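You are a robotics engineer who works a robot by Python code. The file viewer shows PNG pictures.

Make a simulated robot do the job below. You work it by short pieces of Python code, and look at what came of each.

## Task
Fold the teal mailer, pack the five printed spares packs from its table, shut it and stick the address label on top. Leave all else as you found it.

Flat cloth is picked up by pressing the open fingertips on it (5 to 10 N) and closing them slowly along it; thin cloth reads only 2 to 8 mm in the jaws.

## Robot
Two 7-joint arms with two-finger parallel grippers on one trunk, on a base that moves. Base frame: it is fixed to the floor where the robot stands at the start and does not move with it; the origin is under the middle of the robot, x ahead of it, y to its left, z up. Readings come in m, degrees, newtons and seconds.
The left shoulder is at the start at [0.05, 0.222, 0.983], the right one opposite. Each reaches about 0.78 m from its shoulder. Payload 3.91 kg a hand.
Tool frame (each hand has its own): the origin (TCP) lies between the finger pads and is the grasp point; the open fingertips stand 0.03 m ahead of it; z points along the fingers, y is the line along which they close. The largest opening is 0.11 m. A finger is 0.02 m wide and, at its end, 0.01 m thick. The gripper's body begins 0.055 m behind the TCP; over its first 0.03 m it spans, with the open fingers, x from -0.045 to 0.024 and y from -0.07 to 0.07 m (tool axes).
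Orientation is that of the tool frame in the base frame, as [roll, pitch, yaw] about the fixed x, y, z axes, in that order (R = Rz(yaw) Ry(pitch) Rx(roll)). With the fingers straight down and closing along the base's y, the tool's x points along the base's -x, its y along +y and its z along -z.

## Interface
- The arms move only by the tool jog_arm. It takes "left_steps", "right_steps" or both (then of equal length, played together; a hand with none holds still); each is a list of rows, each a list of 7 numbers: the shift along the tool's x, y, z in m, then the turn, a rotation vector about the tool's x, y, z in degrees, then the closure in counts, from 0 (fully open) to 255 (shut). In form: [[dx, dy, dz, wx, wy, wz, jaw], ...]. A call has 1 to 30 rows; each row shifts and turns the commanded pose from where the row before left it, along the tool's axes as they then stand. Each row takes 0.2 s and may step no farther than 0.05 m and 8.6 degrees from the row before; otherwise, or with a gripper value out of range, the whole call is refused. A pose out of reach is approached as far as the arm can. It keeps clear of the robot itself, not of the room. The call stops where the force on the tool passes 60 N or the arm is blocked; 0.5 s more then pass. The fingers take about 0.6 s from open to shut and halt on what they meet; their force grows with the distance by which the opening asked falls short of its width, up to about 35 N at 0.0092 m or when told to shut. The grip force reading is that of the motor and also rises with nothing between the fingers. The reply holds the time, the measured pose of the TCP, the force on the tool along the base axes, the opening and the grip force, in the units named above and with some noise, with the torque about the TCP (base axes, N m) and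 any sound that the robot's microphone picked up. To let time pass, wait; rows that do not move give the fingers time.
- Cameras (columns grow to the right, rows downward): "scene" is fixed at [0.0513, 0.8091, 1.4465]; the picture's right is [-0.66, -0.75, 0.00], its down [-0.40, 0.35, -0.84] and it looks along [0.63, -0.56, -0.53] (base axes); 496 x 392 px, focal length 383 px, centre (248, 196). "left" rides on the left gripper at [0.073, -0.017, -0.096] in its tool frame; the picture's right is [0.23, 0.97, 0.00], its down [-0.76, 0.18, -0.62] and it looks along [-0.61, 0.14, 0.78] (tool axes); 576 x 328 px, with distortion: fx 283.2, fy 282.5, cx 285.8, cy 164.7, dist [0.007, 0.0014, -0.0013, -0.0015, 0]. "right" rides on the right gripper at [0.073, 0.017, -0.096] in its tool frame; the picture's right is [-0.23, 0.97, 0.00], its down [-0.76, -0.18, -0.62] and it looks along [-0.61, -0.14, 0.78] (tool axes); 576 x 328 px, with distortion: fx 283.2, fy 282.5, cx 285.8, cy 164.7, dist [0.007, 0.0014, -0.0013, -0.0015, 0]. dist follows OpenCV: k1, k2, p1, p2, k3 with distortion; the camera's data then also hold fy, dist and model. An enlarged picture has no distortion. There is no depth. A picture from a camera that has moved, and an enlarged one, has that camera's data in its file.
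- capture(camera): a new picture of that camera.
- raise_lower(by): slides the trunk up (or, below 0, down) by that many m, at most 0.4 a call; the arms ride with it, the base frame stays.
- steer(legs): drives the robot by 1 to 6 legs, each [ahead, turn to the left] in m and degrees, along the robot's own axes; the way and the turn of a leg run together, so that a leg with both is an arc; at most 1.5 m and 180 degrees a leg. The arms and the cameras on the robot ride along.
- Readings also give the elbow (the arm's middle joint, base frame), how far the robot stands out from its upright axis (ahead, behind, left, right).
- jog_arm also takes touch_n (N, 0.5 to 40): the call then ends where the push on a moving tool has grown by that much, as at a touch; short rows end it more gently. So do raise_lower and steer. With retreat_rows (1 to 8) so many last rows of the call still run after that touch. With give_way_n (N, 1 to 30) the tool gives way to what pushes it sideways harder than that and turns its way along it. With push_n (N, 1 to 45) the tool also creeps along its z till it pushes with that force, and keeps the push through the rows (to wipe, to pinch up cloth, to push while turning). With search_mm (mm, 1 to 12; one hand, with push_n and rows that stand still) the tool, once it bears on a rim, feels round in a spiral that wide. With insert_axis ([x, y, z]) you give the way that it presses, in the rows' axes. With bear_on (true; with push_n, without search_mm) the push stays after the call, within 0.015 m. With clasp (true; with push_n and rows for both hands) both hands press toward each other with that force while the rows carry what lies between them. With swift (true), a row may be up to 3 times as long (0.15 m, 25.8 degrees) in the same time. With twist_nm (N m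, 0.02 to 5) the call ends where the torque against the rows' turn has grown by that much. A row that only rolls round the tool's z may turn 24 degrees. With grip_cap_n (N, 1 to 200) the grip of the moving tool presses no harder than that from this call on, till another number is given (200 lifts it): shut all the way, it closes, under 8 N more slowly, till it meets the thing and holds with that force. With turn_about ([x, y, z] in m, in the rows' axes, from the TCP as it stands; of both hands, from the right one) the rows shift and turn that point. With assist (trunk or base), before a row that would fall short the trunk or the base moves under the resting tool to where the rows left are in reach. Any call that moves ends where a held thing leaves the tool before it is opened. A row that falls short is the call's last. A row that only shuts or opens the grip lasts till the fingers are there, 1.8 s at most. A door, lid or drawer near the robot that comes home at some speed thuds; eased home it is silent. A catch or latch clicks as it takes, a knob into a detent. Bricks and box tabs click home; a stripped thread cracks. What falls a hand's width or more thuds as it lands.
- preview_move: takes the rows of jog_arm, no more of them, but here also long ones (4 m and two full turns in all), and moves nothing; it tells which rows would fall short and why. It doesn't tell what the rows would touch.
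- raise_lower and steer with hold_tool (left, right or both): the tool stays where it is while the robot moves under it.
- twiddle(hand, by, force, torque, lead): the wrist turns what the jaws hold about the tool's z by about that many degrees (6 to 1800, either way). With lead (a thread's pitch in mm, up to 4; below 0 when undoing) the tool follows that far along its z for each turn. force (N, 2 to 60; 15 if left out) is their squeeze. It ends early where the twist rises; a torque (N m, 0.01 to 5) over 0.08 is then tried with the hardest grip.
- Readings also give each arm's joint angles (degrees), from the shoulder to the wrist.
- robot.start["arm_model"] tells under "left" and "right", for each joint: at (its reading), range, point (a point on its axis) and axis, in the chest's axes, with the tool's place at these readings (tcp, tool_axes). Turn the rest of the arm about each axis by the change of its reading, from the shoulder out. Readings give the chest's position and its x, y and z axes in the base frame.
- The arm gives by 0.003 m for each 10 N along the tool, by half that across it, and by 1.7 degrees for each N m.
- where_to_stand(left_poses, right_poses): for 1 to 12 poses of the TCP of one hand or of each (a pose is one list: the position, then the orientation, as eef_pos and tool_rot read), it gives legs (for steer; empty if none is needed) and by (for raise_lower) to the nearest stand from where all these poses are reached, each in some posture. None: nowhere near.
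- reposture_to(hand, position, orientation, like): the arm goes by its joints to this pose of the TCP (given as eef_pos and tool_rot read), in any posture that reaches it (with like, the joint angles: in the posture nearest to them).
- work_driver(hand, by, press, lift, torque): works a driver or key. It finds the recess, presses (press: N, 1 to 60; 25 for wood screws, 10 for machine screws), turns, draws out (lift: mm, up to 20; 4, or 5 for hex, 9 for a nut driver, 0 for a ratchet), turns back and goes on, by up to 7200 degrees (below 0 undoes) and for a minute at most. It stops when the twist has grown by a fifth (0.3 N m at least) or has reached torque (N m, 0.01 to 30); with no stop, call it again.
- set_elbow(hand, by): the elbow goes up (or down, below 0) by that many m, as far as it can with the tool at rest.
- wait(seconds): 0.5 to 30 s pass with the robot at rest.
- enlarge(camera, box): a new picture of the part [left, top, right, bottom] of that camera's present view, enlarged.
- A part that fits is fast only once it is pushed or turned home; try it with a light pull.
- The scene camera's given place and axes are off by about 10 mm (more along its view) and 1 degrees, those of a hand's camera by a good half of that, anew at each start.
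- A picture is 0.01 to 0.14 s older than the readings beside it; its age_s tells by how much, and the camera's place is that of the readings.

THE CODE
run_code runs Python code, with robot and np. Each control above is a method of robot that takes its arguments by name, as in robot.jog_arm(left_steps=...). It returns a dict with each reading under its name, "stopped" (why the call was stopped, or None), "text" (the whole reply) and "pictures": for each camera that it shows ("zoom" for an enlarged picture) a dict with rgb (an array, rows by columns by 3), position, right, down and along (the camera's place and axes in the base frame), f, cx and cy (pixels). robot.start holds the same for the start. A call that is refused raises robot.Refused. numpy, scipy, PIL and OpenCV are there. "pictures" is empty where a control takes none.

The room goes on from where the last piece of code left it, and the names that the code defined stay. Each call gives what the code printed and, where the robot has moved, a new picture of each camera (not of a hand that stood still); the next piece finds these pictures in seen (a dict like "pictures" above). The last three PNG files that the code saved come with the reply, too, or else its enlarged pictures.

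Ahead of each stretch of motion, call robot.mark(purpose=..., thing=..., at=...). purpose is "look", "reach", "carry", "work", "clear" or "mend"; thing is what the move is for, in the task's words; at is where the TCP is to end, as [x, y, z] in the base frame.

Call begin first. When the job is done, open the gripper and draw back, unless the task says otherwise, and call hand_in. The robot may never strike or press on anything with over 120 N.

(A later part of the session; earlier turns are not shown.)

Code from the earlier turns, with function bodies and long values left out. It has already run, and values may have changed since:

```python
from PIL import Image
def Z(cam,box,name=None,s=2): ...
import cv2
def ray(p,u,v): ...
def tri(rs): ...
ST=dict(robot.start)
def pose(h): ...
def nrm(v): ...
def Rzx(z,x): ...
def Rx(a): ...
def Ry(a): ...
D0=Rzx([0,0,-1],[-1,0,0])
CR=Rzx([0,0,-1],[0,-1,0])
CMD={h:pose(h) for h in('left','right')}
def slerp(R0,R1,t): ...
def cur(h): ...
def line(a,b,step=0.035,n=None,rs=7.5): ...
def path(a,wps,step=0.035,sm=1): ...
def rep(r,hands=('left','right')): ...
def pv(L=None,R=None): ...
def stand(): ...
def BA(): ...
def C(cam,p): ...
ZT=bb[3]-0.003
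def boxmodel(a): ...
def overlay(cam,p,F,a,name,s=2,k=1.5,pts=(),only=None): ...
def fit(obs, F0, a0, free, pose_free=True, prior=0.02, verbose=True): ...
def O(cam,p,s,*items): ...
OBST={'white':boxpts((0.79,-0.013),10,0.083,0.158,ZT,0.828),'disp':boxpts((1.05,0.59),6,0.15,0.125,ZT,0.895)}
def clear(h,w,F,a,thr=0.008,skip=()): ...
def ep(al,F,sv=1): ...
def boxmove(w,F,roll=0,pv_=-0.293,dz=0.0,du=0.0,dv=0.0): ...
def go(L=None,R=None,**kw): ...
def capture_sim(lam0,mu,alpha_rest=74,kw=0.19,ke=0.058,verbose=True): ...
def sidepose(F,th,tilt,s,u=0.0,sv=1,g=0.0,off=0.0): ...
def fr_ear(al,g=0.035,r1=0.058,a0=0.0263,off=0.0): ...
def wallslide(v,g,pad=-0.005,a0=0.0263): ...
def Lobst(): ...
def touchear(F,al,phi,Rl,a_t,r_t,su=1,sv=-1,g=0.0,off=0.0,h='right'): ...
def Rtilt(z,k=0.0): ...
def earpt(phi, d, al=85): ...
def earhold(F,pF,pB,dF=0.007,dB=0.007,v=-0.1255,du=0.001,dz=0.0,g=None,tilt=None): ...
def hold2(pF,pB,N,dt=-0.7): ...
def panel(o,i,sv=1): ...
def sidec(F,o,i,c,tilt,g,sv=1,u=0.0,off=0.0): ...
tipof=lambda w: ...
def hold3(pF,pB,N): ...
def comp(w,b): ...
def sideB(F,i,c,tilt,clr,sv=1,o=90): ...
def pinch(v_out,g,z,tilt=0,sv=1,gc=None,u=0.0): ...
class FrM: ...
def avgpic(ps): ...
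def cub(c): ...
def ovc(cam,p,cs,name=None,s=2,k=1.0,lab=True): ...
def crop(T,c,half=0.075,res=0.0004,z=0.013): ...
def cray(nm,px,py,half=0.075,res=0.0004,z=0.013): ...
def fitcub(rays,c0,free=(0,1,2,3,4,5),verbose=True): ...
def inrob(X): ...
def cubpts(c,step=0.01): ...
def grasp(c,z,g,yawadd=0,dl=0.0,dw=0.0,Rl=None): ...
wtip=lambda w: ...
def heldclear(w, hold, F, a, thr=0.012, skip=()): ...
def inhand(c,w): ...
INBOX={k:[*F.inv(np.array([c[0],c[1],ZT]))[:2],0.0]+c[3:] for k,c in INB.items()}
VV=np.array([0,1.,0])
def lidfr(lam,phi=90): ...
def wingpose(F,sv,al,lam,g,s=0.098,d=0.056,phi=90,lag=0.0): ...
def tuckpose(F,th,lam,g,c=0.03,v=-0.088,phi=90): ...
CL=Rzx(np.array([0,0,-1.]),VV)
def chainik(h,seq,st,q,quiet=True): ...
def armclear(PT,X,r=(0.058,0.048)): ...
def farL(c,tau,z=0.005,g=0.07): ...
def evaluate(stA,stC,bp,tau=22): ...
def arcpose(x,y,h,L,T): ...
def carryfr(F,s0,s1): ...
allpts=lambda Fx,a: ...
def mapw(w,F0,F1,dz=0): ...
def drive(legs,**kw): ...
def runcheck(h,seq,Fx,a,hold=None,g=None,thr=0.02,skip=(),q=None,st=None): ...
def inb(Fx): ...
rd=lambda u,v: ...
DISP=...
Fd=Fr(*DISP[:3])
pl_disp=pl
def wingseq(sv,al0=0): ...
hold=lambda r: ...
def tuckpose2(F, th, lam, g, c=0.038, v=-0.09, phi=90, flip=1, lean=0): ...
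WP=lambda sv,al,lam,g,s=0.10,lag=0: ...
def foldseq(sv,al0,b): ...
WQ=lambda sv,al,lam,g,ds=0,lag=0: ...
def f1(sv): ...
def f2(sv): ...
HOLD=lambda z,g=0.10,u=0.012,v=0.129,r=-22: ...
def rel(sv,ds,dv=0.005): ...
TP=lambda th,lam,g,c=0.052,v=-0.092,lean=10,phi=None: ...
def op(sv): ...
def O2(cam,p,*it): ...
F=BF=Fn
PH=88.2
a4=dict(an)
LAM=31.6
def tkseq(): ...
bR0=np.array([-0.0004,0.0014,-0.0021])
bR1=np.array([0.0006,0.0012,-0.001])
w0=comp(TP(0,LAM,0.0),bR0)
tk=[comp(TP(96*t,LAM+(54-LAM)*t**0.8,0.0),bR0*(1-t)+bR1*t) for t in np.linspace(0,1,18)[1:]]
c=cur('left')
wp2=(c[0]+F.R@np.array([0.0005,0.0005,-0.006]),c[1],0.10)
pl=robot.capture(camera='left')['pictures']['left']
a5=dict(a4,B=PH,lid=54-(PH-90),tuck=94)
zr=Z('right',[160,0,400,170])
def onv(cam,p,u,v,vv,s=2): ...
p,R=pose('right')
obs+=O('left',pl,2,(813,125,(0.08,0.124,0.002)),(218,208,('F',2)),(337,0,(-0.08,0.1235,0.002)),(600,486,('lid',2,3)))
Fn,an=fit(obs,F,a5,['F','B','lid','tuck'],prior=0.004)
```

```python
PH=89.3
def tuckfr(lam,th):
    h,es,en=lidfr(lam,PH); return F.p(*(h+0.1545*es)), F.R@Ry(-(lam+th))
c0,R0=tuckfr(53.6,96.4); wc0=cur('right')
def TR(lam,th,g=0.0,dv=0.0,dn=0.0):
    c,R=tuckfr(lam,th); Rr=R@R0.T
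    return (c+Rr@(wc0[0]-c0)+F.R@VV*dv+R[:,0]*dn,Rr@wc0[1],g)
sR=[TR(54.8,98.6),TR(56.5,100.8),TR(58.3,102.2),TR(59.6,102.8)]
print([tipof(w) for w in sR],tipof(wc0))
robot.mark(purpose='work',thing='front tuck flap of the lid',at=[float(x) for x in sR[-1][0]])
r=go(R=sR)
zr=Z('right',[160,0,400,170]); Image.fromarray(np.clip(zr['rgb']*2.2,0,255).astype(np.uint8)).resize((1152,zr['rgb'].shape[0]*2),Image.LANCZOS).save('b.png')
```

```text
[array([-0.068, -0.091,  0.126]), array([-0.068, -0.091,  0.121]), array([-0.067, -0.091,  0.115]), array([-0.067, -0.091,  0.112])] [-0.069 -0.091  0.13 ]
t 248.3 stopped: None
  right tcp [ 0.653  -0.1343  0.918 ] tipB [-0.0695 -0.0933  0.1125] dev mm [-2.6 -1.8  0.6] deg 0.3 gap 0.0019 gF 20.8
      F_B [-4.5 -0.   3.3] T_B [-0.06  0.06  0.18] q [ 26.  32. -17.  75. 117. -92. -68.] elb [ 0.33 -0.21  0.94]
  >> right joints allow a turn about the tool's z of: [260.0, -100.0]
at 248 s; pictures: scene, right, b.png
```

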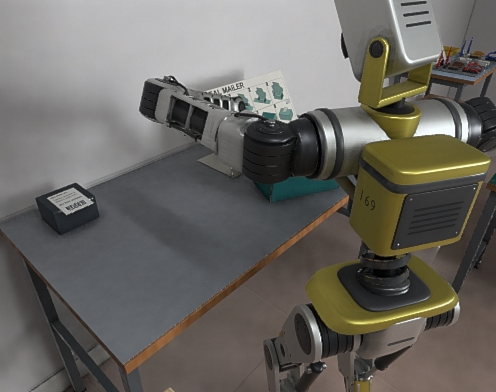

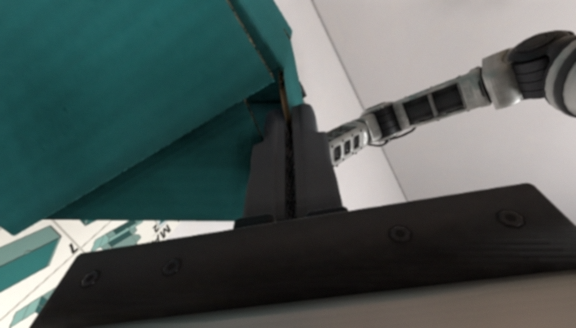

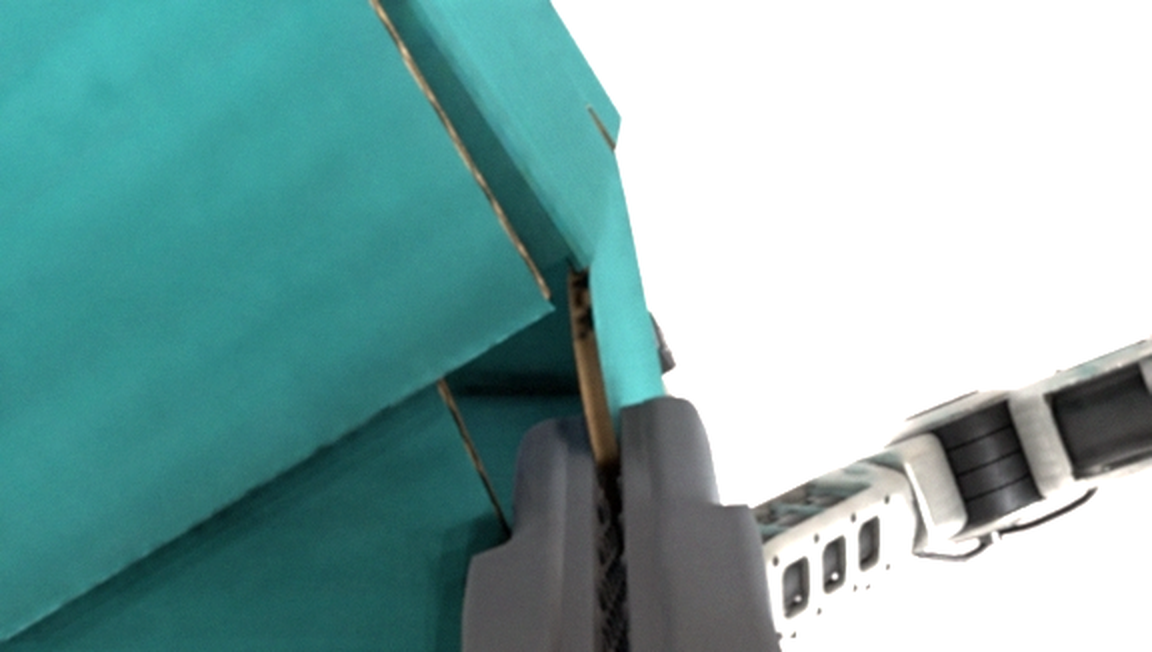

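```python
p1,R1=pose('right')
p0=np.array([0.6519,-0.1342,0.9375]); Rb=np.array([[-0.4866,-0.8685,-0.0948],[-0.1778,-0.0078,0.984],[-0.8554,0.4957,-0.1506]]); R0_=F.R@Rb
def mv(X): return F.inv(p1+R1@R0_.T@(F.p(*X)-p0))
print('tuck tip near',mv((-0.0842,-0.09,0.1084)),'far',mv((-0.082,0.09,0.1103)))
for nm,u,v,vv in (('oR corner',553,309,-0.124),('rim R outer',592,258,-0.12),('rim L outer',620,118,0.12),('wR edge',441,382,-0.1135),('wR edge2',508,538,-0.113),('tuck side',583,335,-0.108),('tuck near',578,275,-0.095)):
    print(nm,np.round(onv('right',zr,u,v,vv),4))
print('cam',F.inv(C('right',zr)['position']))
```

```text
tuck tip near [-0.0767 -0.0897  0.0863] far [-0.0741  0.0903  0.0883]
oR corner [-0.0786 -0.124   0.0858]
rim R outer [-0.0839 -0.12    0.0841]
rim L outer [-0.0831  0.12    0.085 ]
wR edge [-0.0616 -0.1135  0.0879]
wR edge2 [-0.0577 -0.113   0.108 ]
tuck side [-0.0773 -0.108   0.0924]
tuck near [-0.0785 -0.095   0.0882]
cam [-0.0973 -0.2345  0.0694]
at 248 s; pictures: none, as the robot has not moved
```

```python
sR=[TR(61.3,102.8),TR(63,102.5),TR(64.4,101.5),TR(65,100.0),TR(65,98.8)]
for w in sR[-2:]: print(tipof(w),clear('right',(w[0]+p1-CMD['right'][0],w[1],0.002),F,dict(a5,B=89.3,lid=65.7,tuck=100),0.006,skip=('tuck',)))
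robot.mark(purpose='work',thing='front tuck flap of the lid',at=[float(x) for x in sR[-1][0]])
r=go(R=sR)
rep(r,('left',))
zr=Z('right',[160,0,400,170]); Image.fromarray(np.clip(zr['rgb']*2.2,0,255).astype(np.uint8)).resize((1152,zr['rgb'].shape[0]*2),Image.LANCZOS).save('b.png')
```

```text
[-0.072 -0.091  0.099] ['tip+/F 5.5', 'tip-/wR 0.6', 'fin-/wR 4.9', 'tip-/oR 4.3', 'fin-/oR 3.2', 'tip-/iR 3.4']
[-0.073 -0.091  0.099] ['tip+/F 5.6', 'tip-/wR 1.4', 'fin-/wR 4.9', 'tip-/oR 4.4', 'fin-/oR 3.1', 'tip-/iR 3.4']
t 249.9 stopped: None
  right tcp [ 0.6499 -0.1328  0.9058] tipB [-0.0728 -0.0929  0.1003] dev mm [-0.4 -2.2  1.6] deg 0.6 gap 0.0019 gF 21.4
      F_B [-0.7 -3.6  2. ] T_B [-0.1  -0.05  0.21] q [ 25.  32. -17.  75. 116. -92. -71.] elb [ 0.32 -0.21  0.94]
  >> right joints allow a turn about the tool's z of: [260.0, -100.0]
t 249.9 stopped: None
  left tcp [0.8132 0.0858 0.9101] tipB [0.0068 0.1272 0.0821] dev mm [-1.1 -4.1  8.3] deg 1.7 gap 0.1002 gF 0.1
      F_B [-2.9  3.1 18.1] T_B [-0.29  0.09  0.3 ] q [  96.   34. -114.   88.  112.  -51.  -40.] elb [0.76 0.41 1.18]
  >> right joints allow a turn about the tool's z of: [260.0, -100.0]
at 250 s; pictures: scene, right, b.png
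```

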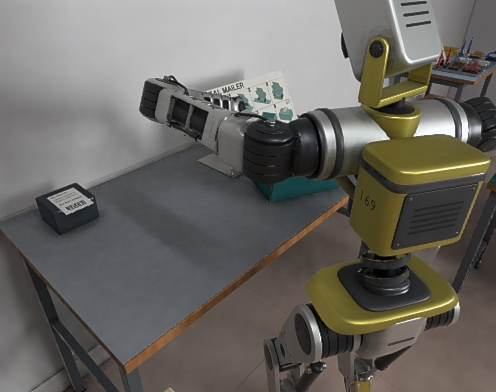

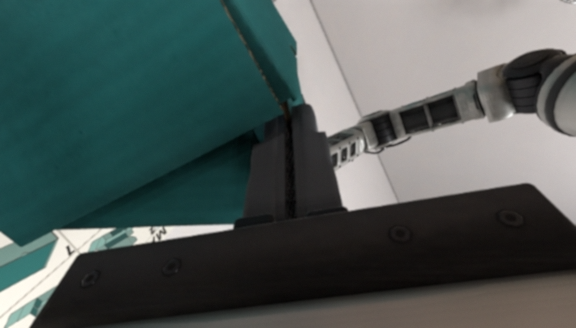

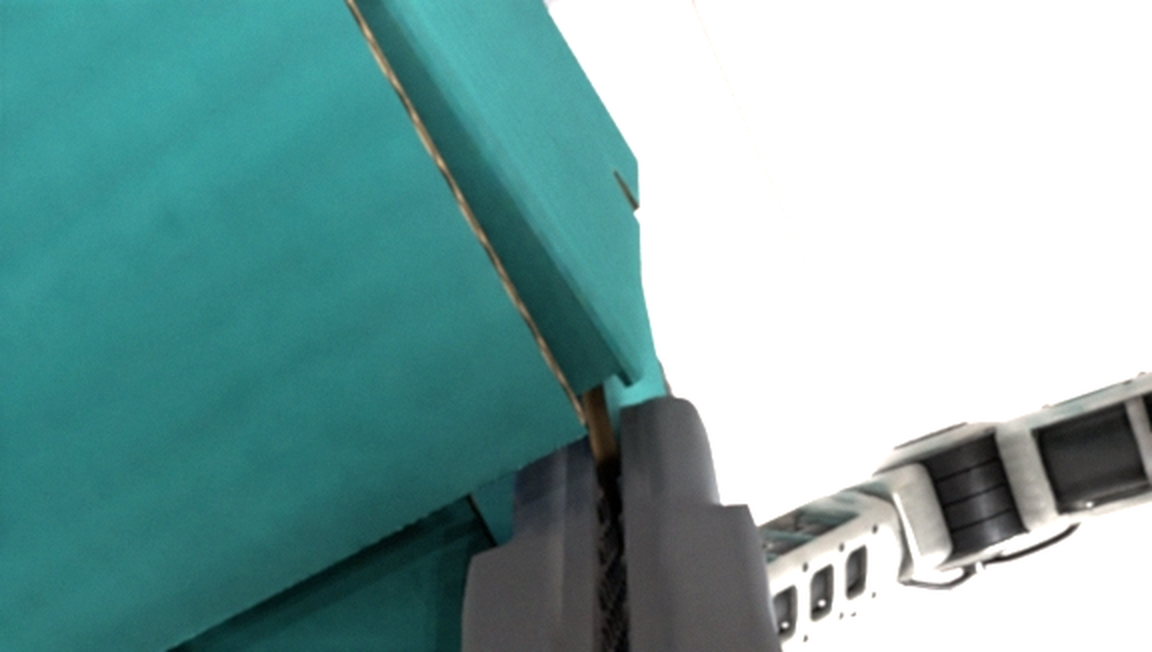

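```python
a6=dict(a5,B=89.3,lid=66.2,tuck=99.5)
bL=np.array([0.003,0.003,0.002])
def lidpt(lam,s=0.135,dz=0.0,v=0.03):
    h,es,en=lidfr(lam,PH); X=h+s*es-0.0015*en; return comp(F.tip(np.array([X[0]+0.009,v,X[2]+dz]),CL,0.0),bL)
c=cur('left')
u1=(c[0]+F.R@np.array([0,0.006,0.035]),c[1],0.07)
u2=comp(F.tip(np.array([-0.012,0.125,0.158]),Rx(-14)@CL,0.01),bL)
over=lidpt(65.5,dz=0.003)
sL=path('left',[u1+(0.02,),u2,comp(lidpt(65.5,dz=0.018,v=0.055),0*bL),over+(0.015,)],step=0.03)
runcheck('left',[comp(w,-bL) for w in sL[1:]],F,a6,thr=0.008)
o1=TR(65,98.8,0.007,dn=0.0015); zt=o1[1][:,2]
outR=[(o1[0]-zt*d,o1[1],0.007) for d in (0.008,0.022,0.04,0.055)]
sR=[cur('right')]*len(sL)+[o1,o1]+outR
print(len(sL),tipof(outR[-1]))
pv(L=sL,R=sR)
```

```text
[0.8   0.08  0.132] e 0.000 arm 0.17 0.204 ['tip-/lid 6.6', 'tip-/wL 6.6']
[ 0.738 -0.003  0.145] e 0.000 arm 0.17 0.295 ['tip+/lid 6.7', 'tip-/lid 2.4']
rows 8 margins [ 60.  28.  32.  52.  51.  43. 133.] d 0.434 0.477
9 [-0.072 -0.145  0.108]
15 rows: every row is in reach
at 250 s; pictures: scene
```

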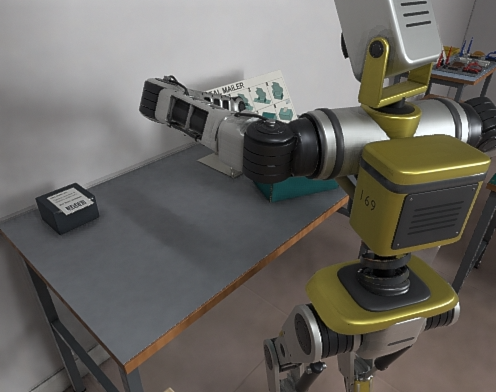

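```python
u1=(c[0]+F.R@np.array([0,0.011,0.037]),c[1],0.07); u2=comp(F.tip(np.array([-0.012,0.128,0.162]),Rx(-14)@CL,0.01),bL)
sL=path('left',[u1+(0.02,),u2,lidpt(65.5,dz=0.018,v=0.055),over+(0.015,)],step=0.03)
sR=[cur('right')]*len(sL)+[o1,o1]+outR
robot.mark(purpose='reach',thing='lid of the mailer',at=[float(x) for x in over[0]])
r=go(L=sL,R=sR)
```

```text
t 253.9 stopped: None
  left tcp [ 0.7405 -0.0026  0.9756] tipB [-0.0314  0.031   0.1451] dev mm [-0.6 -2.8 -2.2] deg 0.8 gap 0.0 gF 27.4
      F_B [ 0.1 -0.3  0.7] T_B [0.   0.   0.01] q [ 108.    5. -115.   78.  114.  -72.  -20.] elb [0.73 0.27 1.24]
  right tcp [ 0.6341 -0.183   0.9148] tipB [-0.0701 -0.1455  0.1093] dev mm [ 1.3 -1.1  1. ] deg 0.2 gap 0.0061 gF 0.1
      F_B [-0.4  0.2  0.8] T_B [-0.01 -0.03  0.02] q [ 27.  35. -14.  69. 118. -99. -73.] elb [ 0.32 -0.23  0.96]
  >> left joints allow a turn about the tool's z of: [150.0, -210.0] | right joints allow a turn about the tool's z of: [260.0, -100.0]
at 254 s; pictures: scene, right, left
```

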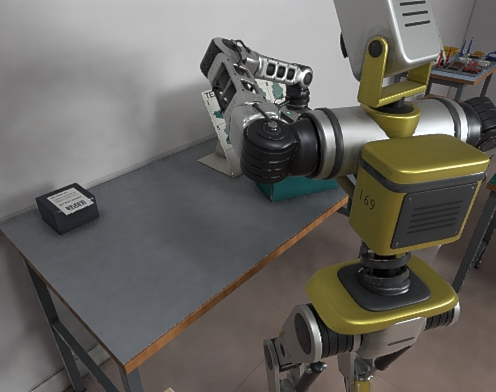

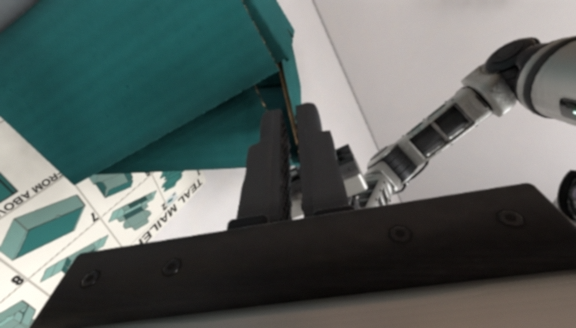

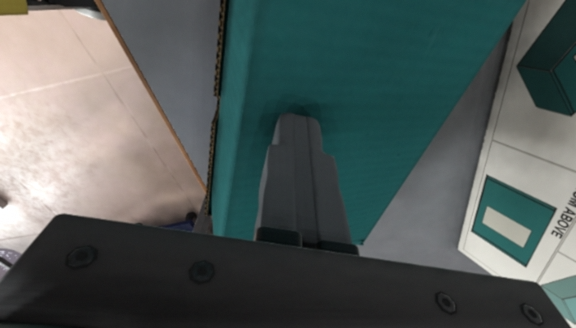

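```python
bL=np.array([0.0006,0.0028,0.002])
sL=[lidpt(l) for l in (68,71,74,77,80,83,86,88,90,91.5,93,94.5)]
robot.mark(purpose='work',thing='lid of the mailer',at=[float(x) for x in lidpt(90)[0]])
r=go(L=sL,touch_n=10)
print(r.get('heard'))
```

```text
t 255.2 stopped: stopped in row 2 (left hand): the force on the tool changed by as much as was asked; the commanded pose now lies on the row's line, as far along as the tool got
  left tcp [ 0.7384 -0.0032  0.9723] tipB [-0.0331  0.0296  0.1418] dev mm [11.4 -7.5 63.9] deg 0.8 gap 0.0 gF 27.2
      F_B [ 0.4  0.3 -0.6] T_B [0.01 0.03 0.  ] q [ 108.    5. -115.   79.  113.  -72.  -18.] elb [0.73 0.27 1.25]
  >> left joints allow a turn about the tool's z of: [150.0, -210.0] | stopped in row 2 (left hand): the force on the tool changed by as much as was asked; the commanded pose now lies on the row's line, as far along as the tool got
None
at 255 s; pictures: scene, left
```

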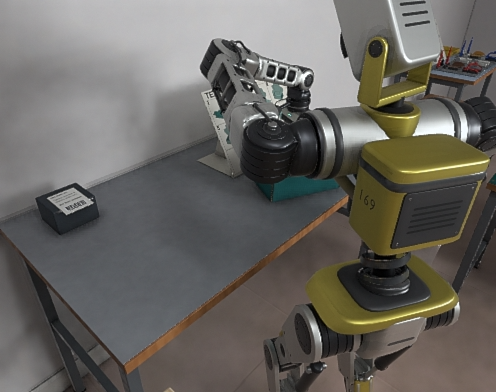

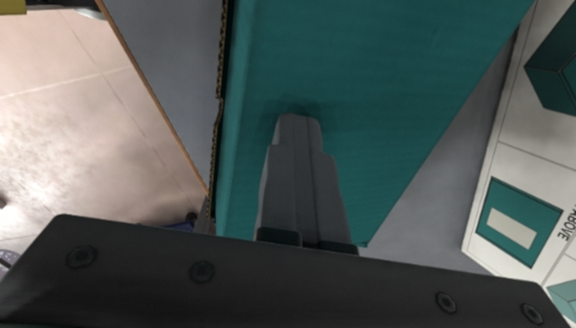

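```python
print(ST['text'])
def sv_(p,name,k=2.0): Image.fromarray(np.clip(p['rgb']*k,0,255).astype(np.uint8)).resize((p['rgb'].shape[1]*2,p['rgb'].shape[0]*2),Image.LANCZOS).save(name)
zr=Z('right',[140,0,400,180]); sv_(zr,'a.png',2.5)
zl=Z('left',[130,0,330,240]); sv_(zl,'b.png',2.0)
pz2=Z('scene',[250,165,345,215]); sv_(pz2,'c.png',1.7)
```

```text
time: 255.2
left_eef_pos: [0.7384, -0.0032, 0.9723]
left_tool_rot: [-179.4, 0.2, 70.3]
left_ft_force: [0.5, 0.1, -0.6]
left_torque: [0.02, 0.02, 0.0]
left_finger_gap: 0.0
left_gripper_force: 27.2
left_joint angles: [107.5, 5.2, -114.7, 79.3, 113.1, -71.8, -18.4]
left_elbow: [0.7277, 0.2718, 1.2459]
right_eef_pos: [0.634, -0.1832, 0.9148]
right_tool_rot: [120.9, 71.1, -167.8]
right_ft_force: [0.0, 0.6, 0.1]
right_torque: [-0.01, -0.02, 0.01]
right_finger_gap: 0.0061
right_gripper_force: 0.1
right_joint angles: [27.2, 35.3, -14.4, 68.8, 118.3, -98.7, -73.4]
right_elbow: [0.3232, -0.2253, 0.958]
left joints allow a turn about the tool's z of: [150.0, -210.0]
trunk travel left (down, up): [-0.405, 0.077]
robot x, y, heading: [0.3234, 0.207, -24.7]
stands out: [0.521, 0.293, 0.298, 0.461]
chest position: [0.324, 0.2048, 1.1631]
chest axes: [[0.9075, -0.4201, 0.0], [0.4201, 0.9075, 0.0], [0.0, 0.0, 1.0]]
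stopped in row 2 (left hand): the force on the tool changed by as much as was asked; the commanded pose now lies on the row's line, as far along as the tool got
at 255 s; pictures: a.png, b.png, c.png
```

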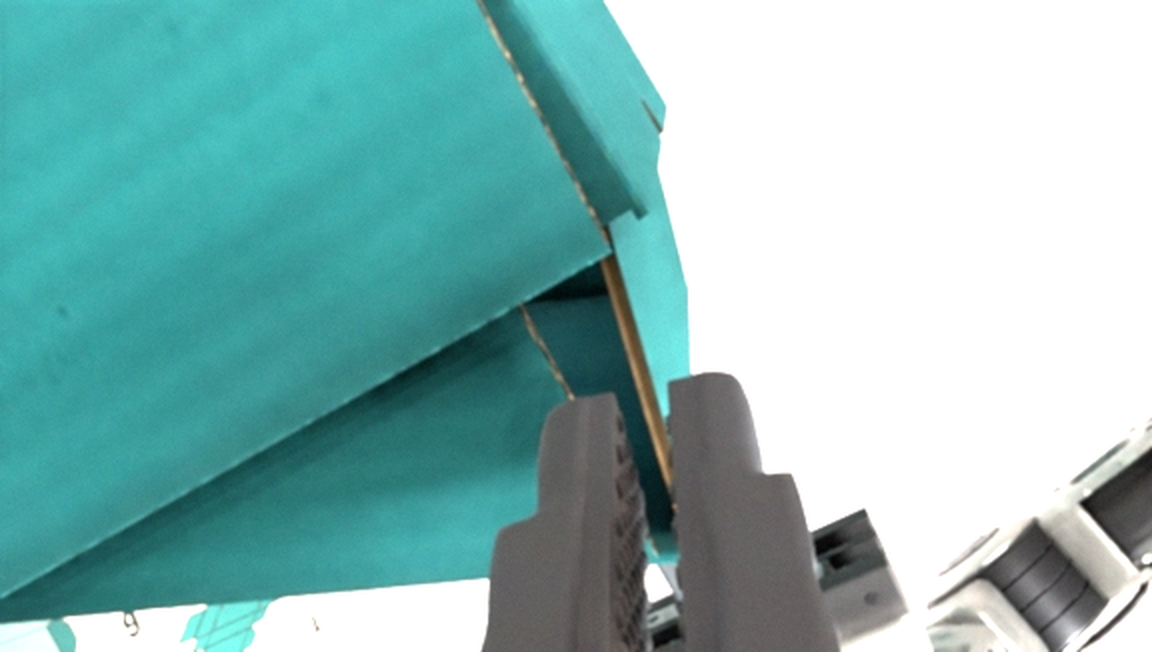

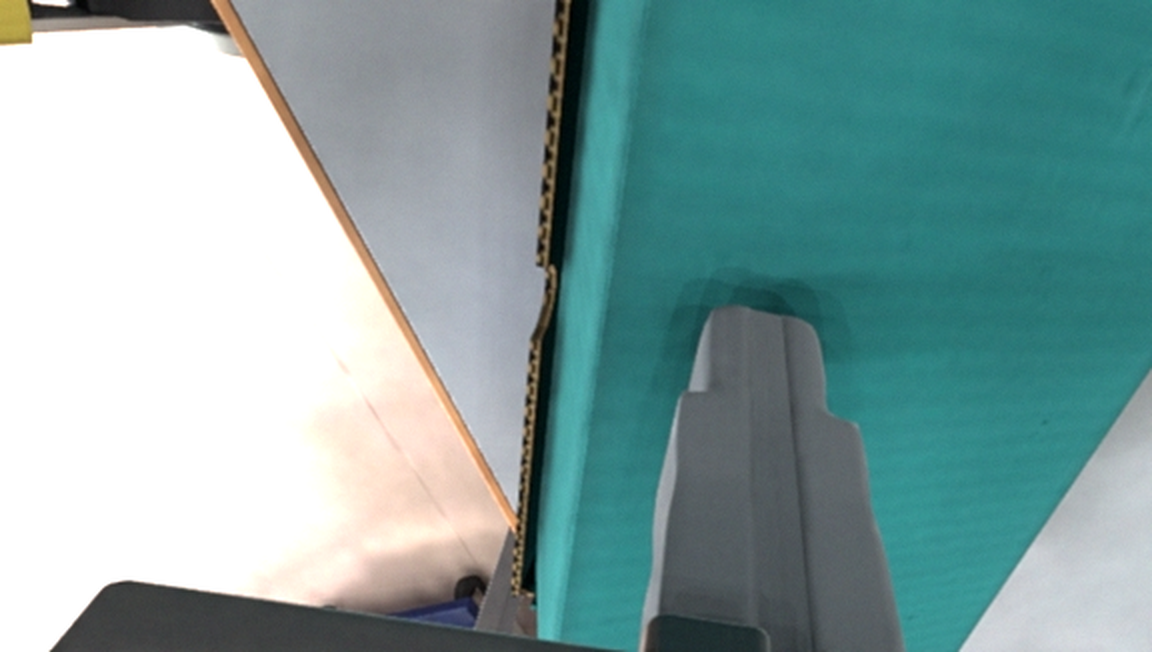

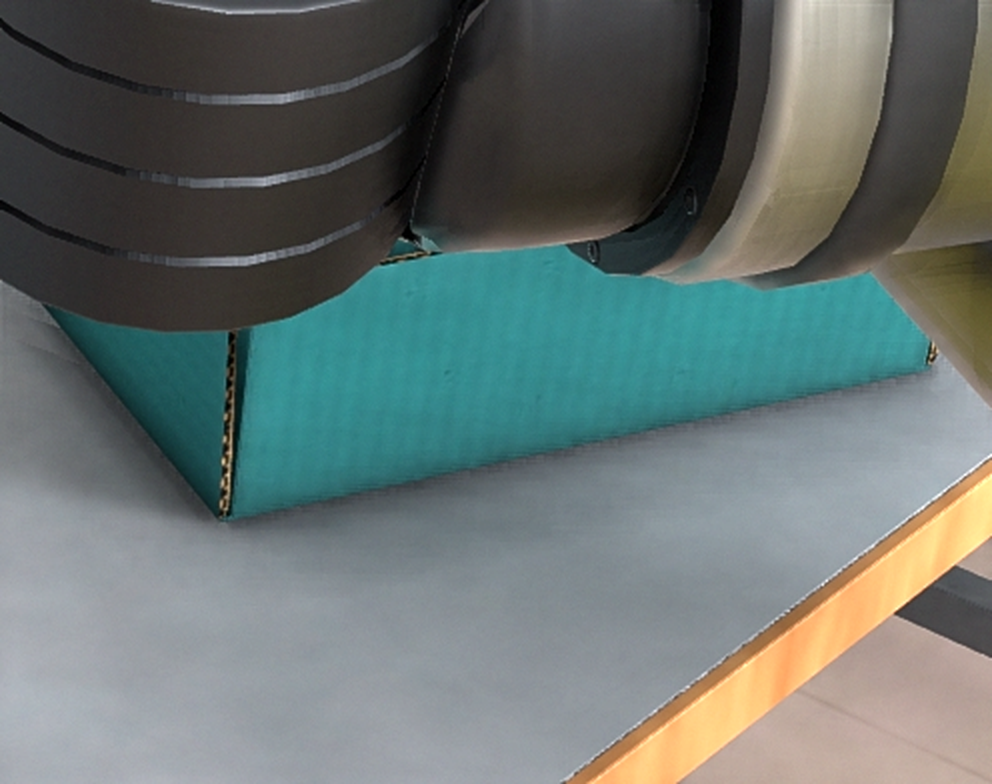

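```python
pl=seen['left']; print(seen.keys())
obs=O('right',zr,2,(612,254,('oR',3)),(645,215,('F',1)),(666,106,('F',2)),(487,5,('oR',0,3)),(603,262,('tuck',0,1)),(670,495,('tuck',0,1)),(525,308,('wR',5,6)),(572,398,('wR',5,6)),(688,290,('tuck',5)))
obs+=O('scene',pz2,2,(224,521,(-0.08,0.1235,0.001)),(932,365,(-0.08,-0.1235,0.001)))
obs+=O('left',zl,2,(563,0,('F',1,2)),(516,592,('F',1)))
Fn,an=fit(obs,F,a6,['F','lid','tuck'],prior=0.006); print(F.inv(Fn.c)); print('tuck tip',np.round(boxmodel(an)['tuck'][2],4))
def onplane(cam,p,u,v,Fx,a,s=2,off=0.0):
    P=boxmodel(a)['F']; n=nrm(np.cross(P[1]-P[0],P[3]-P[0])); n*=np.sign(-n[0]); o,d=ray(C(cam,p),u/s,v/s); o=Fx.inv(o); d=Fx.R.T@d
    return o+d*(((P[0]+n*off-o)@n)/(d@n))
for u,v in((643,100),(662,130),(655,112)): print('notch',np.round(onplane('right',zr,u,v,Fn,an,off=0.0015),4))
for u,v in((540,262),(554,275),(548,315),(535,342)): print('notchL',np.round(onplane('left',zl,u,v,Fn,an),4))
overlay('right',zr,Fn,an,'a.png',k=2.2,only=('lid','tuck','wR','F','oR')); overlay('left',pl,Fn,an,'b.png',k=1.6,only=('lid','tuck','F','oR','oL'))
```

```text
dict_keys(['scene', 'right', 'left'])
pose [  0.7593  -0.0448 -19.3834] {'F': 86.6, 'B': 89.3, 'eFL': 90, 'eBL': 90, 'eFR': 90, 'eBR': 90, 'oL': 90, 'iL': 180, 'oR': 90, 'iR': 180, 'wL': 88.7, 'wR': 88.8, 'lid': 68.6, 'tuck': 100.1} res mm [-1.   1.5  1.6 -0.1  0.9  0.7 -0.3 -0.1  0.5  1.4  1.1  0.5  0.1 -1.5  0.7 -0.4  1.9 -1.4  1.4 -1.9]
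[ 0.0011 -0.0021  0.    ]
tuck tip [-0.0793 -0.09    0.0668]
notch [-0.0849  0.011   0.0756]
notch [-0.0854  0.0192  0.0847]
notch [-0.0852  0.0312  0.0806]
notchL [-0.0837  0.0113  0.0808]
notchL [-0.0826 -0.0015  0.0625]
notchL [-0.0828 -0.0129  0.0658]
notchL [-0.0836 -0.014   0.0795]
at 255 s; pictures: a.png, b.png
```

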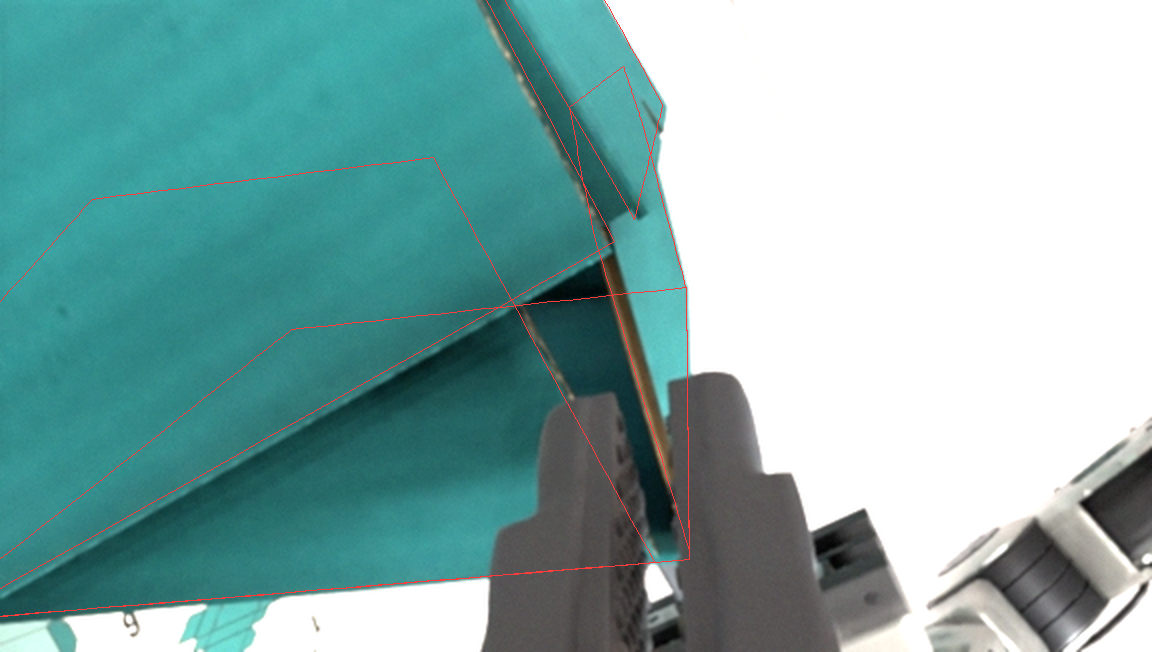

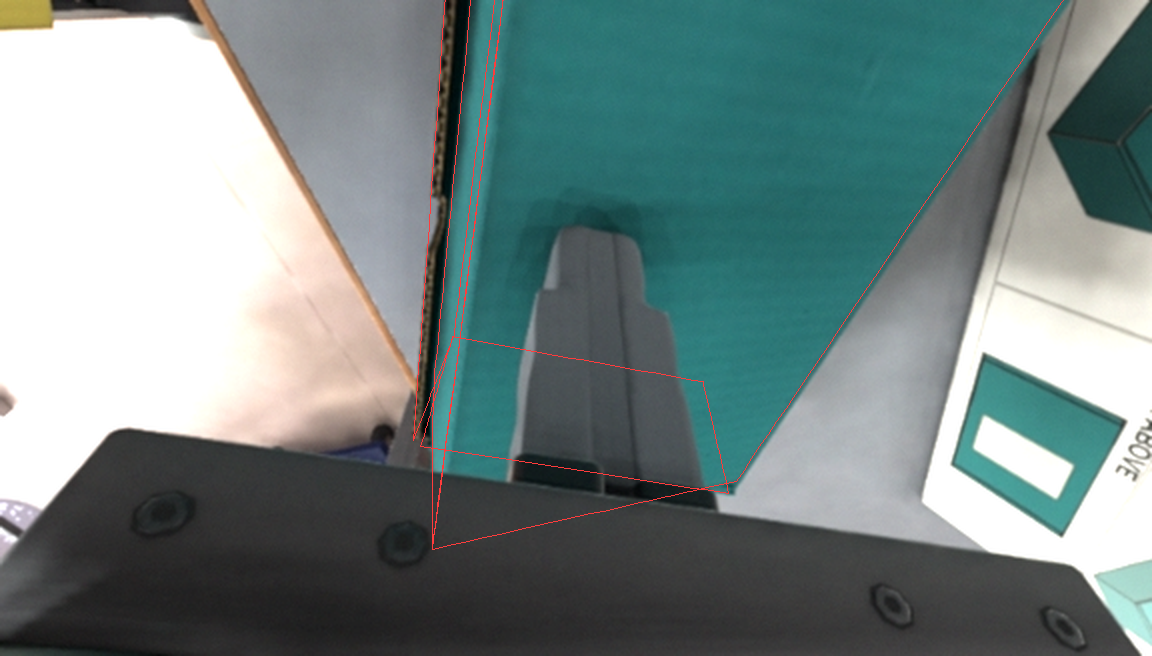

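```python
F=BF=Fn; a6=dict(an)
bL=np.array([0.0006,0.0028,0.002])
c=cur('left'); print(tipof(c),tipof(lidpt(68)))
sL=[lidpt(l) for l in (68,70.5,73,76,79,82,85,88,90,91.5,93,94.5)]
robot.mark(purpose='work',thing='lid of the mailer',at=[float(x) for x in lidpt(90)[0]])
r=go(L=sL,touch_n=14)
print(r.get('heard'))
zr=Z('right',[140,0,400,180]); sv_(zr,'a.png',2.5)
```

```text
[-0.034  0.032  0.142] [-0.036  0.033  0.139]
t 258.4 stopped: None
  left tcp [0.7245 0.0016 0.9127] tipB [-0.0481  0.0322  0.0822] dev mm [-2.2  0.2  4.3] deg 0.2 gap 0.0 gF 27.5
      F_B [-1.3  0.3  9.6] T_B [ 0.07 -0.03 -0.02] q [ 102.    4. -119.   82.  108.  -65.  -14.] elb [0.73 0.27 1.21]
  >> left joints allow a turn about the tool's z of: [160.0, -200.0]
None
at 258 s; pictures: scene, left, a.png
```

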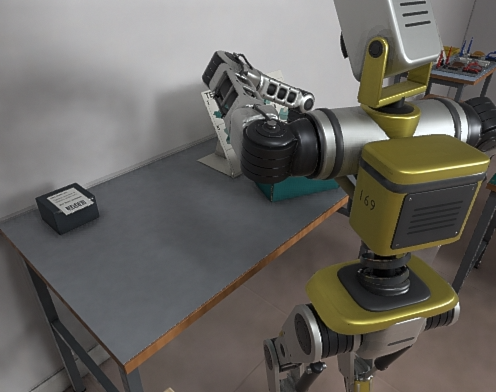

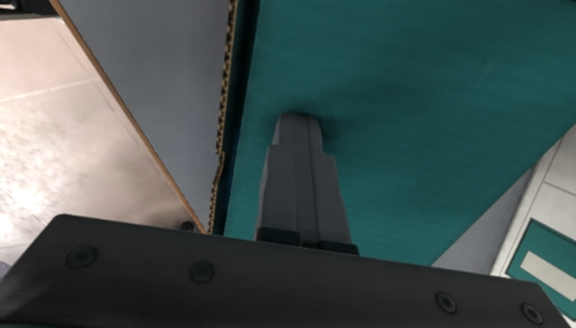

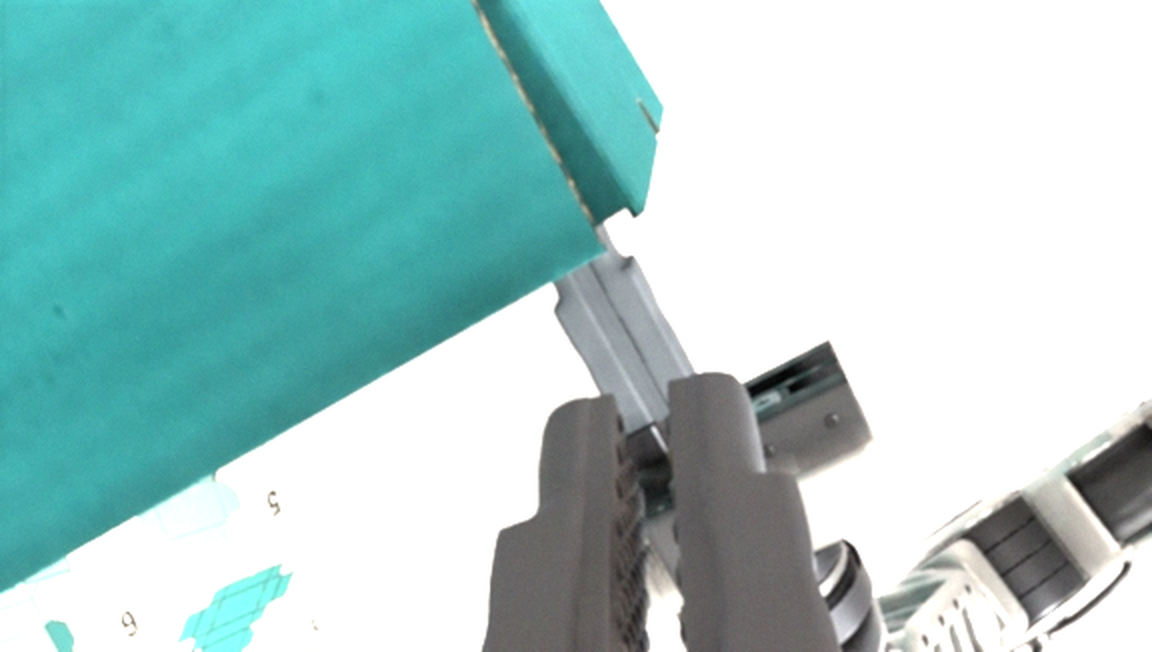

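```python
pd=Z('scene',[28,172,110,240]); sv_(pd,'a.png',1.5)
Image.fromarray(np.clip(pl_disp['rgb']*1.5,0,255).astype(np.uint8)).resize((1152,656),Image.LANCZOS).save('b.png')
print(DISP,Fd.c,Fd.a)
ovc('scene',pd,[DISP],'c.png',k=1.5)
```

```text
[1.037854780770324, 0.5940913953636114, 7.235021925042916, 0.118279478200392, 0.10542378163360122, 0.07422004750401838] [1.0379 0.5941 0.8005] 7.235021925042916
at 258 s; pictures: a.png, b.png, c.png
```

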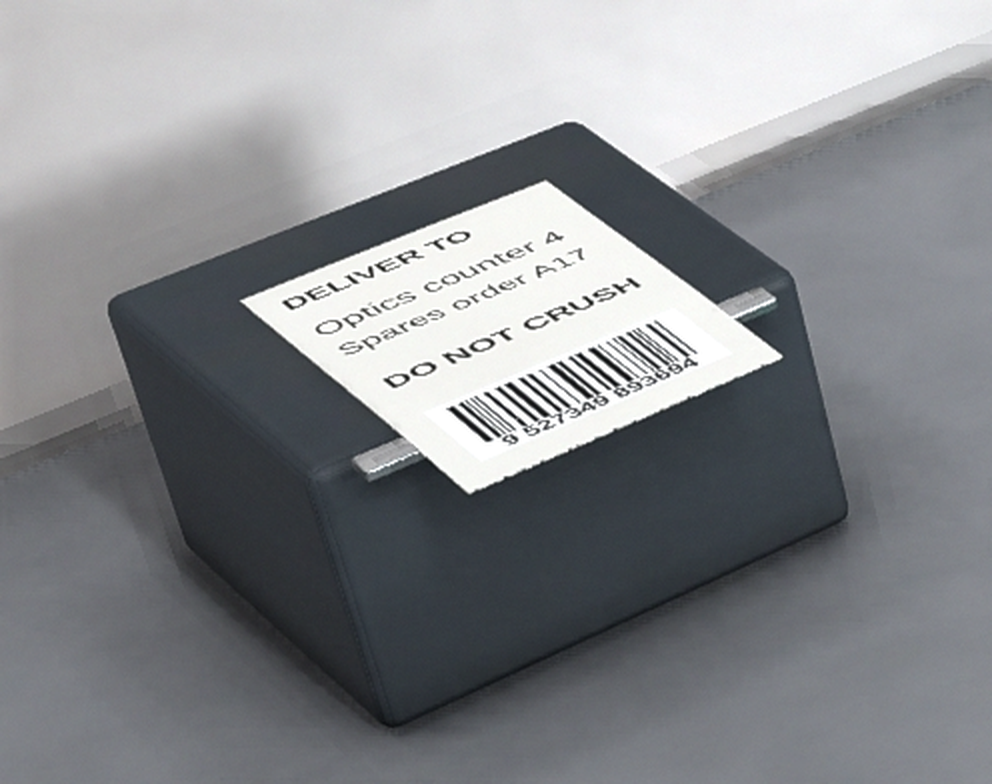

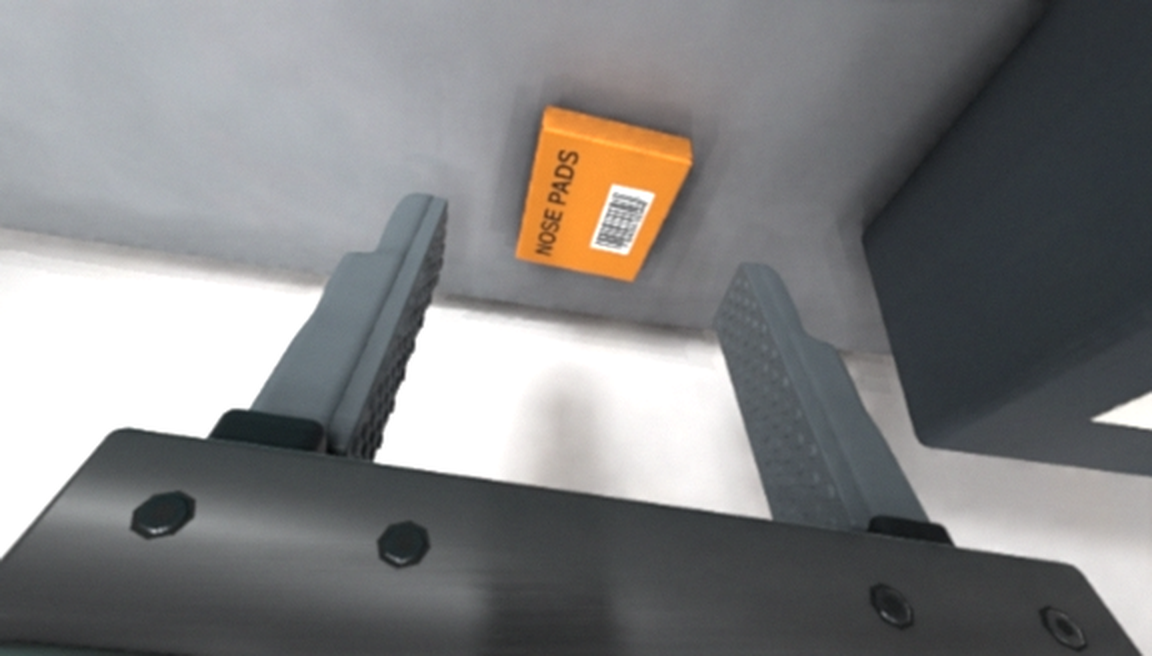

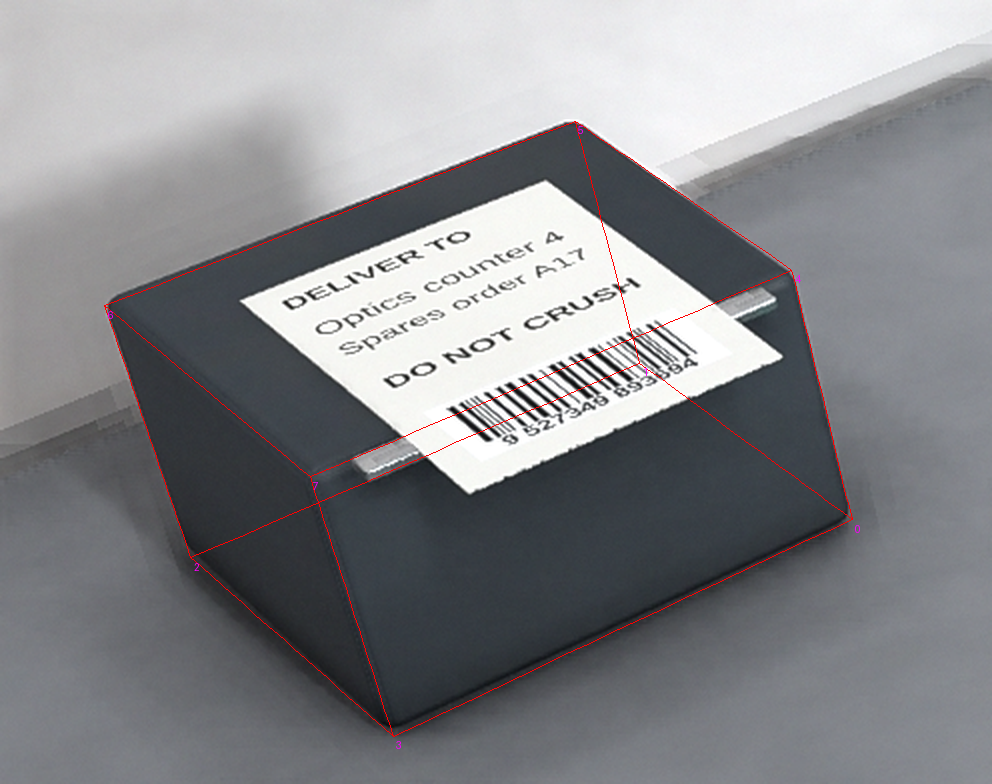

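```python
Hh=cv2.getPerspectiveTransform(np.float32([[341,143],[232,264],[463,402],[534,287]]),np.float32([[-.0805,-.124],[.0805,-.124],[.0805,.124],[-.0805,.124]]))
print(np.round(cv2.perspectiveTransform(np.float32([[[387,202],[319,286],[389,331],[448,245]]]),Hh),4))
def onz(cam,p,u,v,z,s=2):
    o,d=ray(C(cam,p),u/s,v/s); return o+d*(ZT+z-o[2])/d[2]
for z in (0.075,):
    for nm,u,v in(('far L',240,300),('far R',546,181),('near R',783,357),('near L',469,494),('bar L',369,474),('bar R',776,298)):
        print(nm,np.round(Fd.inv(onz('scene',pd,u,v,z)),4))
X,e=tri([ray(C('scene',pd),546/2,181/2),ray(C('left',pl_disp),1090/2,421/2)]); print(Fd.inv(X),e)
print(ST['left_joint angles'],stand())
```

```text
[[[-0.0577 -0.0574]
  [ 0.0557 -0.0575]
  [ 0.057   0.019 ]
  [-0.059   0.0168]]]
far L [0.0304 0.0369 0.075 ]
far R [ 0.0289 -0.0391  0.075 ]
near R [-0.0872 -0.0372  0.075 ]
near L [-0.0865  0.0389  0.075 ]
bar L [-0.0625  0.0502  0.075 ]
bar R [-0.0626 -0.0495  0.075 ]
[ 0.029  -0.0391  0.075 ] [np.float64(5.7924810426835595e-05), np.float64(5.79248104267813e-05)]
[102.5, 4.0, -118.9, 81.7, 107.9, -64.9, -14.0] (0.3231, 0.2058, np.float64(-24.835167555264906), 1.1633)
at 258 s; pictures: none, as the robot has not moved
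```

```python
aC=dict(a6,lid=91.5,tuck=90); OV=0.016
def LP(Fx,u,v,z,pitch=0,side=1,g=0.03):
    p=np.radians(pitch); return Fx.tip(np.array([u,v,z]),Rzx([np.cos(p),0,-np.sin(p)],[0,side,0]),g)
cL=cur('left'); up=(cL[0]+[0,0,0.04],cL[1],0.01)
for side in(1,-1):
    pre=LP(Fd,-0.115,0,0.075,0,side); gr=LP(Fd,-0.087+OV,0,0.075,0,side); out=LP(Fd,-0.14,0,0.13,0,side)
    pl0_=LP(F,-0.058+OV,-0.02,0.15,8,side); pl1=LP(F,-0.058+OV,-0.02,0.10,8,side); bk=LP(F,-0.10,-0.02,0.11,8,side)
    q,e,mg,d,PT=chainik('left',[cL,up,pre,gr],stand(),ST['left_joint angles']); print(side,'pick',round(e,4),mg,np.array(d),np.round(q),np.round(PT[-1][3],2))
    q,e,mg,d,PT=chainik('left',[gr,out,pl0_,pl1,bk],stand(),q); print(side,'place',round(e,4),mg,np.array(d),np.round(q),np.round(PT[-1][3],2))
    pv(L=[up,pre,gr,out,pl0_,pl1,bk])
for Rr,nm in((CR,'CR'),(D0,'D0')):
    w=F.tip(np.array([0.04,-0.02,0.088]),Rr,0.0); w0=F.tip(np.array([0.0,-0.15,0.14]),Rr,0.0)
    q,e,mg,d,PT=chainik('right',[cur('right'),w0,w],stand(),ST['right_joint angles']); print(nm,round(e,4),mg,np.array(d),np.round(q),np.round(PT[-1][3],2)); pv(R=[w0,w])
```

```text
1 pick 0.0 [ 51.  27.  11.   9.  53.  36. 103.] [0.259 0.472] [  72.   81. -134.   90.  -46.  -71.   69.] [0.63 0.63 1.13]
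1 place 0.0 [ 93.  21.  12.   9. 111.  10. 103.] [0.261 0.441] [  34.   -2.  -92.   99.  -49. -105.   -6.] [0.6  0.29 0.92]
7 rows: every row is in reach
-1 pick 0.0 [59. 27.  7. 25. 53.  3. 55.] [0.331 0.472] [  72.   81. -134.   90.  -46.  -71. -111.] [0.63 0.63 1.13]
-1 place 0.0199 [ 93.  17.  12.   9. 111.   0.   3.] [0.261 0.441] [  55.   -6. -110.   99.  -24. -115. -167.] [0.66 0.24 0.99]
7 rows: left hand would fall short: row 5 (row 5: joint 6, 7 at its end (1 is at the shoulder); short by 0.161 m and 6.0 degrees; the last pose is in reach with the trunk moved by -0.1 m; with assist the robot looks for a place from which the rows are in reach)
CR 0.0 [93. 34. 78. 60. 46. 11. 99.] [0.465 0.522] [ 73.  11. -69.  62.  66. -97. -48.] [ 0.52 -0.17  1.08]
2 rows: every row is in reach
D0 0.0 [92. 34. 78. 47. 46. 11. 99.] [0.418 0.522] [ 73.  11. -69.  62.  67. -97.  42.] [ 0.52 -0.17  1.08]
2 rows: right hand would fall short: row 2 (row 2: the arm would meet the other arm; short by 0.017 m and 0.0 degrees; the last pose is in reach with the trunk moved by 0.05 m; with assist the robot looks for a place from which the rows are in reach)
at 258 s; pictures: scene
```

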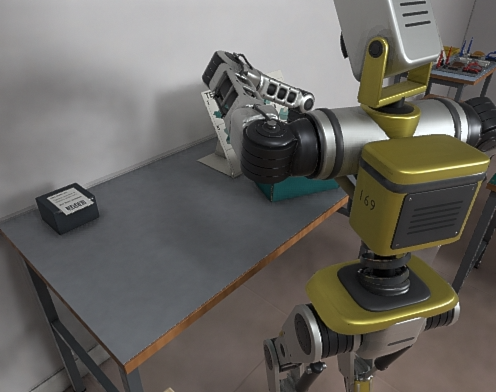

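```python
for kk in INBOX: OBST.pop('in_'+kk,None)
bD=np.array([0.003,0.0,0.004])
pre=comp(LP(Fd,-0.118,0,0.075,0,1,0.03),bD)
up=(cL[0]+F.R@np.array([0.005,0.01,0.04]),cL[1],0.005)
via=(np.array([0.86,0.27,0.96]),slerp(cL[1],pre[1],0.5),0.02)
via2=comp(LP(Fd,-0.135,-0.05,0.09,6,1,0.03),bD)
sL=path('left',[up+(0.025,),via+(0.045,),via2+(0.045,),pre+(0.025,)])
q=runcheck('left',sL[1:],F,aC,thr=0.02); print(np.round(q))
pv(L=sL)
```

```text
rows 17 margins [ 48.  31.  11.  12.  55.  38. 106.] d 0.277 0.458
[  71.   85. -136.  100.  -49.  -77.   66.]
18 rows: every row is in reach
at 258 s; pictures: scene
```

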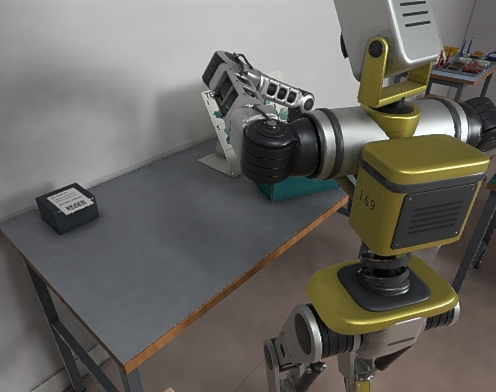

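```python
robot.mark(purpose='reach',thing='address label',at=[float(x) for x in pre[0]])
r=go(L=sL)
p,R=pose('left'); print(Fd.inv(p+0.03*R[:,2]),np.round(Fd.R.T@R,3))
```

```text
t 262.6 stopped: None
  left tcp [0.8915 0.5756 0.8793] tipB [-0.0544  0.6427  0.0788] dev mm [-2.5  0.1 -0.2] deg 0.3 gap 0.03 gF 0.0
      F_B [ 0.2  0.9 -0.2] T_B [-0.02 -0.01  0.  ] q [  69.   86. -133.  100.  -49.  -77.   65.] elb [0.61 0.64 1.14]
  >> left joints allow a turn about the tool's z of: [230.0, -100.0]
[-0.1175  0.0002  0.0788] [[-0.003 -0.     1.   ]
 [ 1.     0.005  0.003]
 [-0.005  1.     0.   ]]
at 263 s; pictures: scene, left
```

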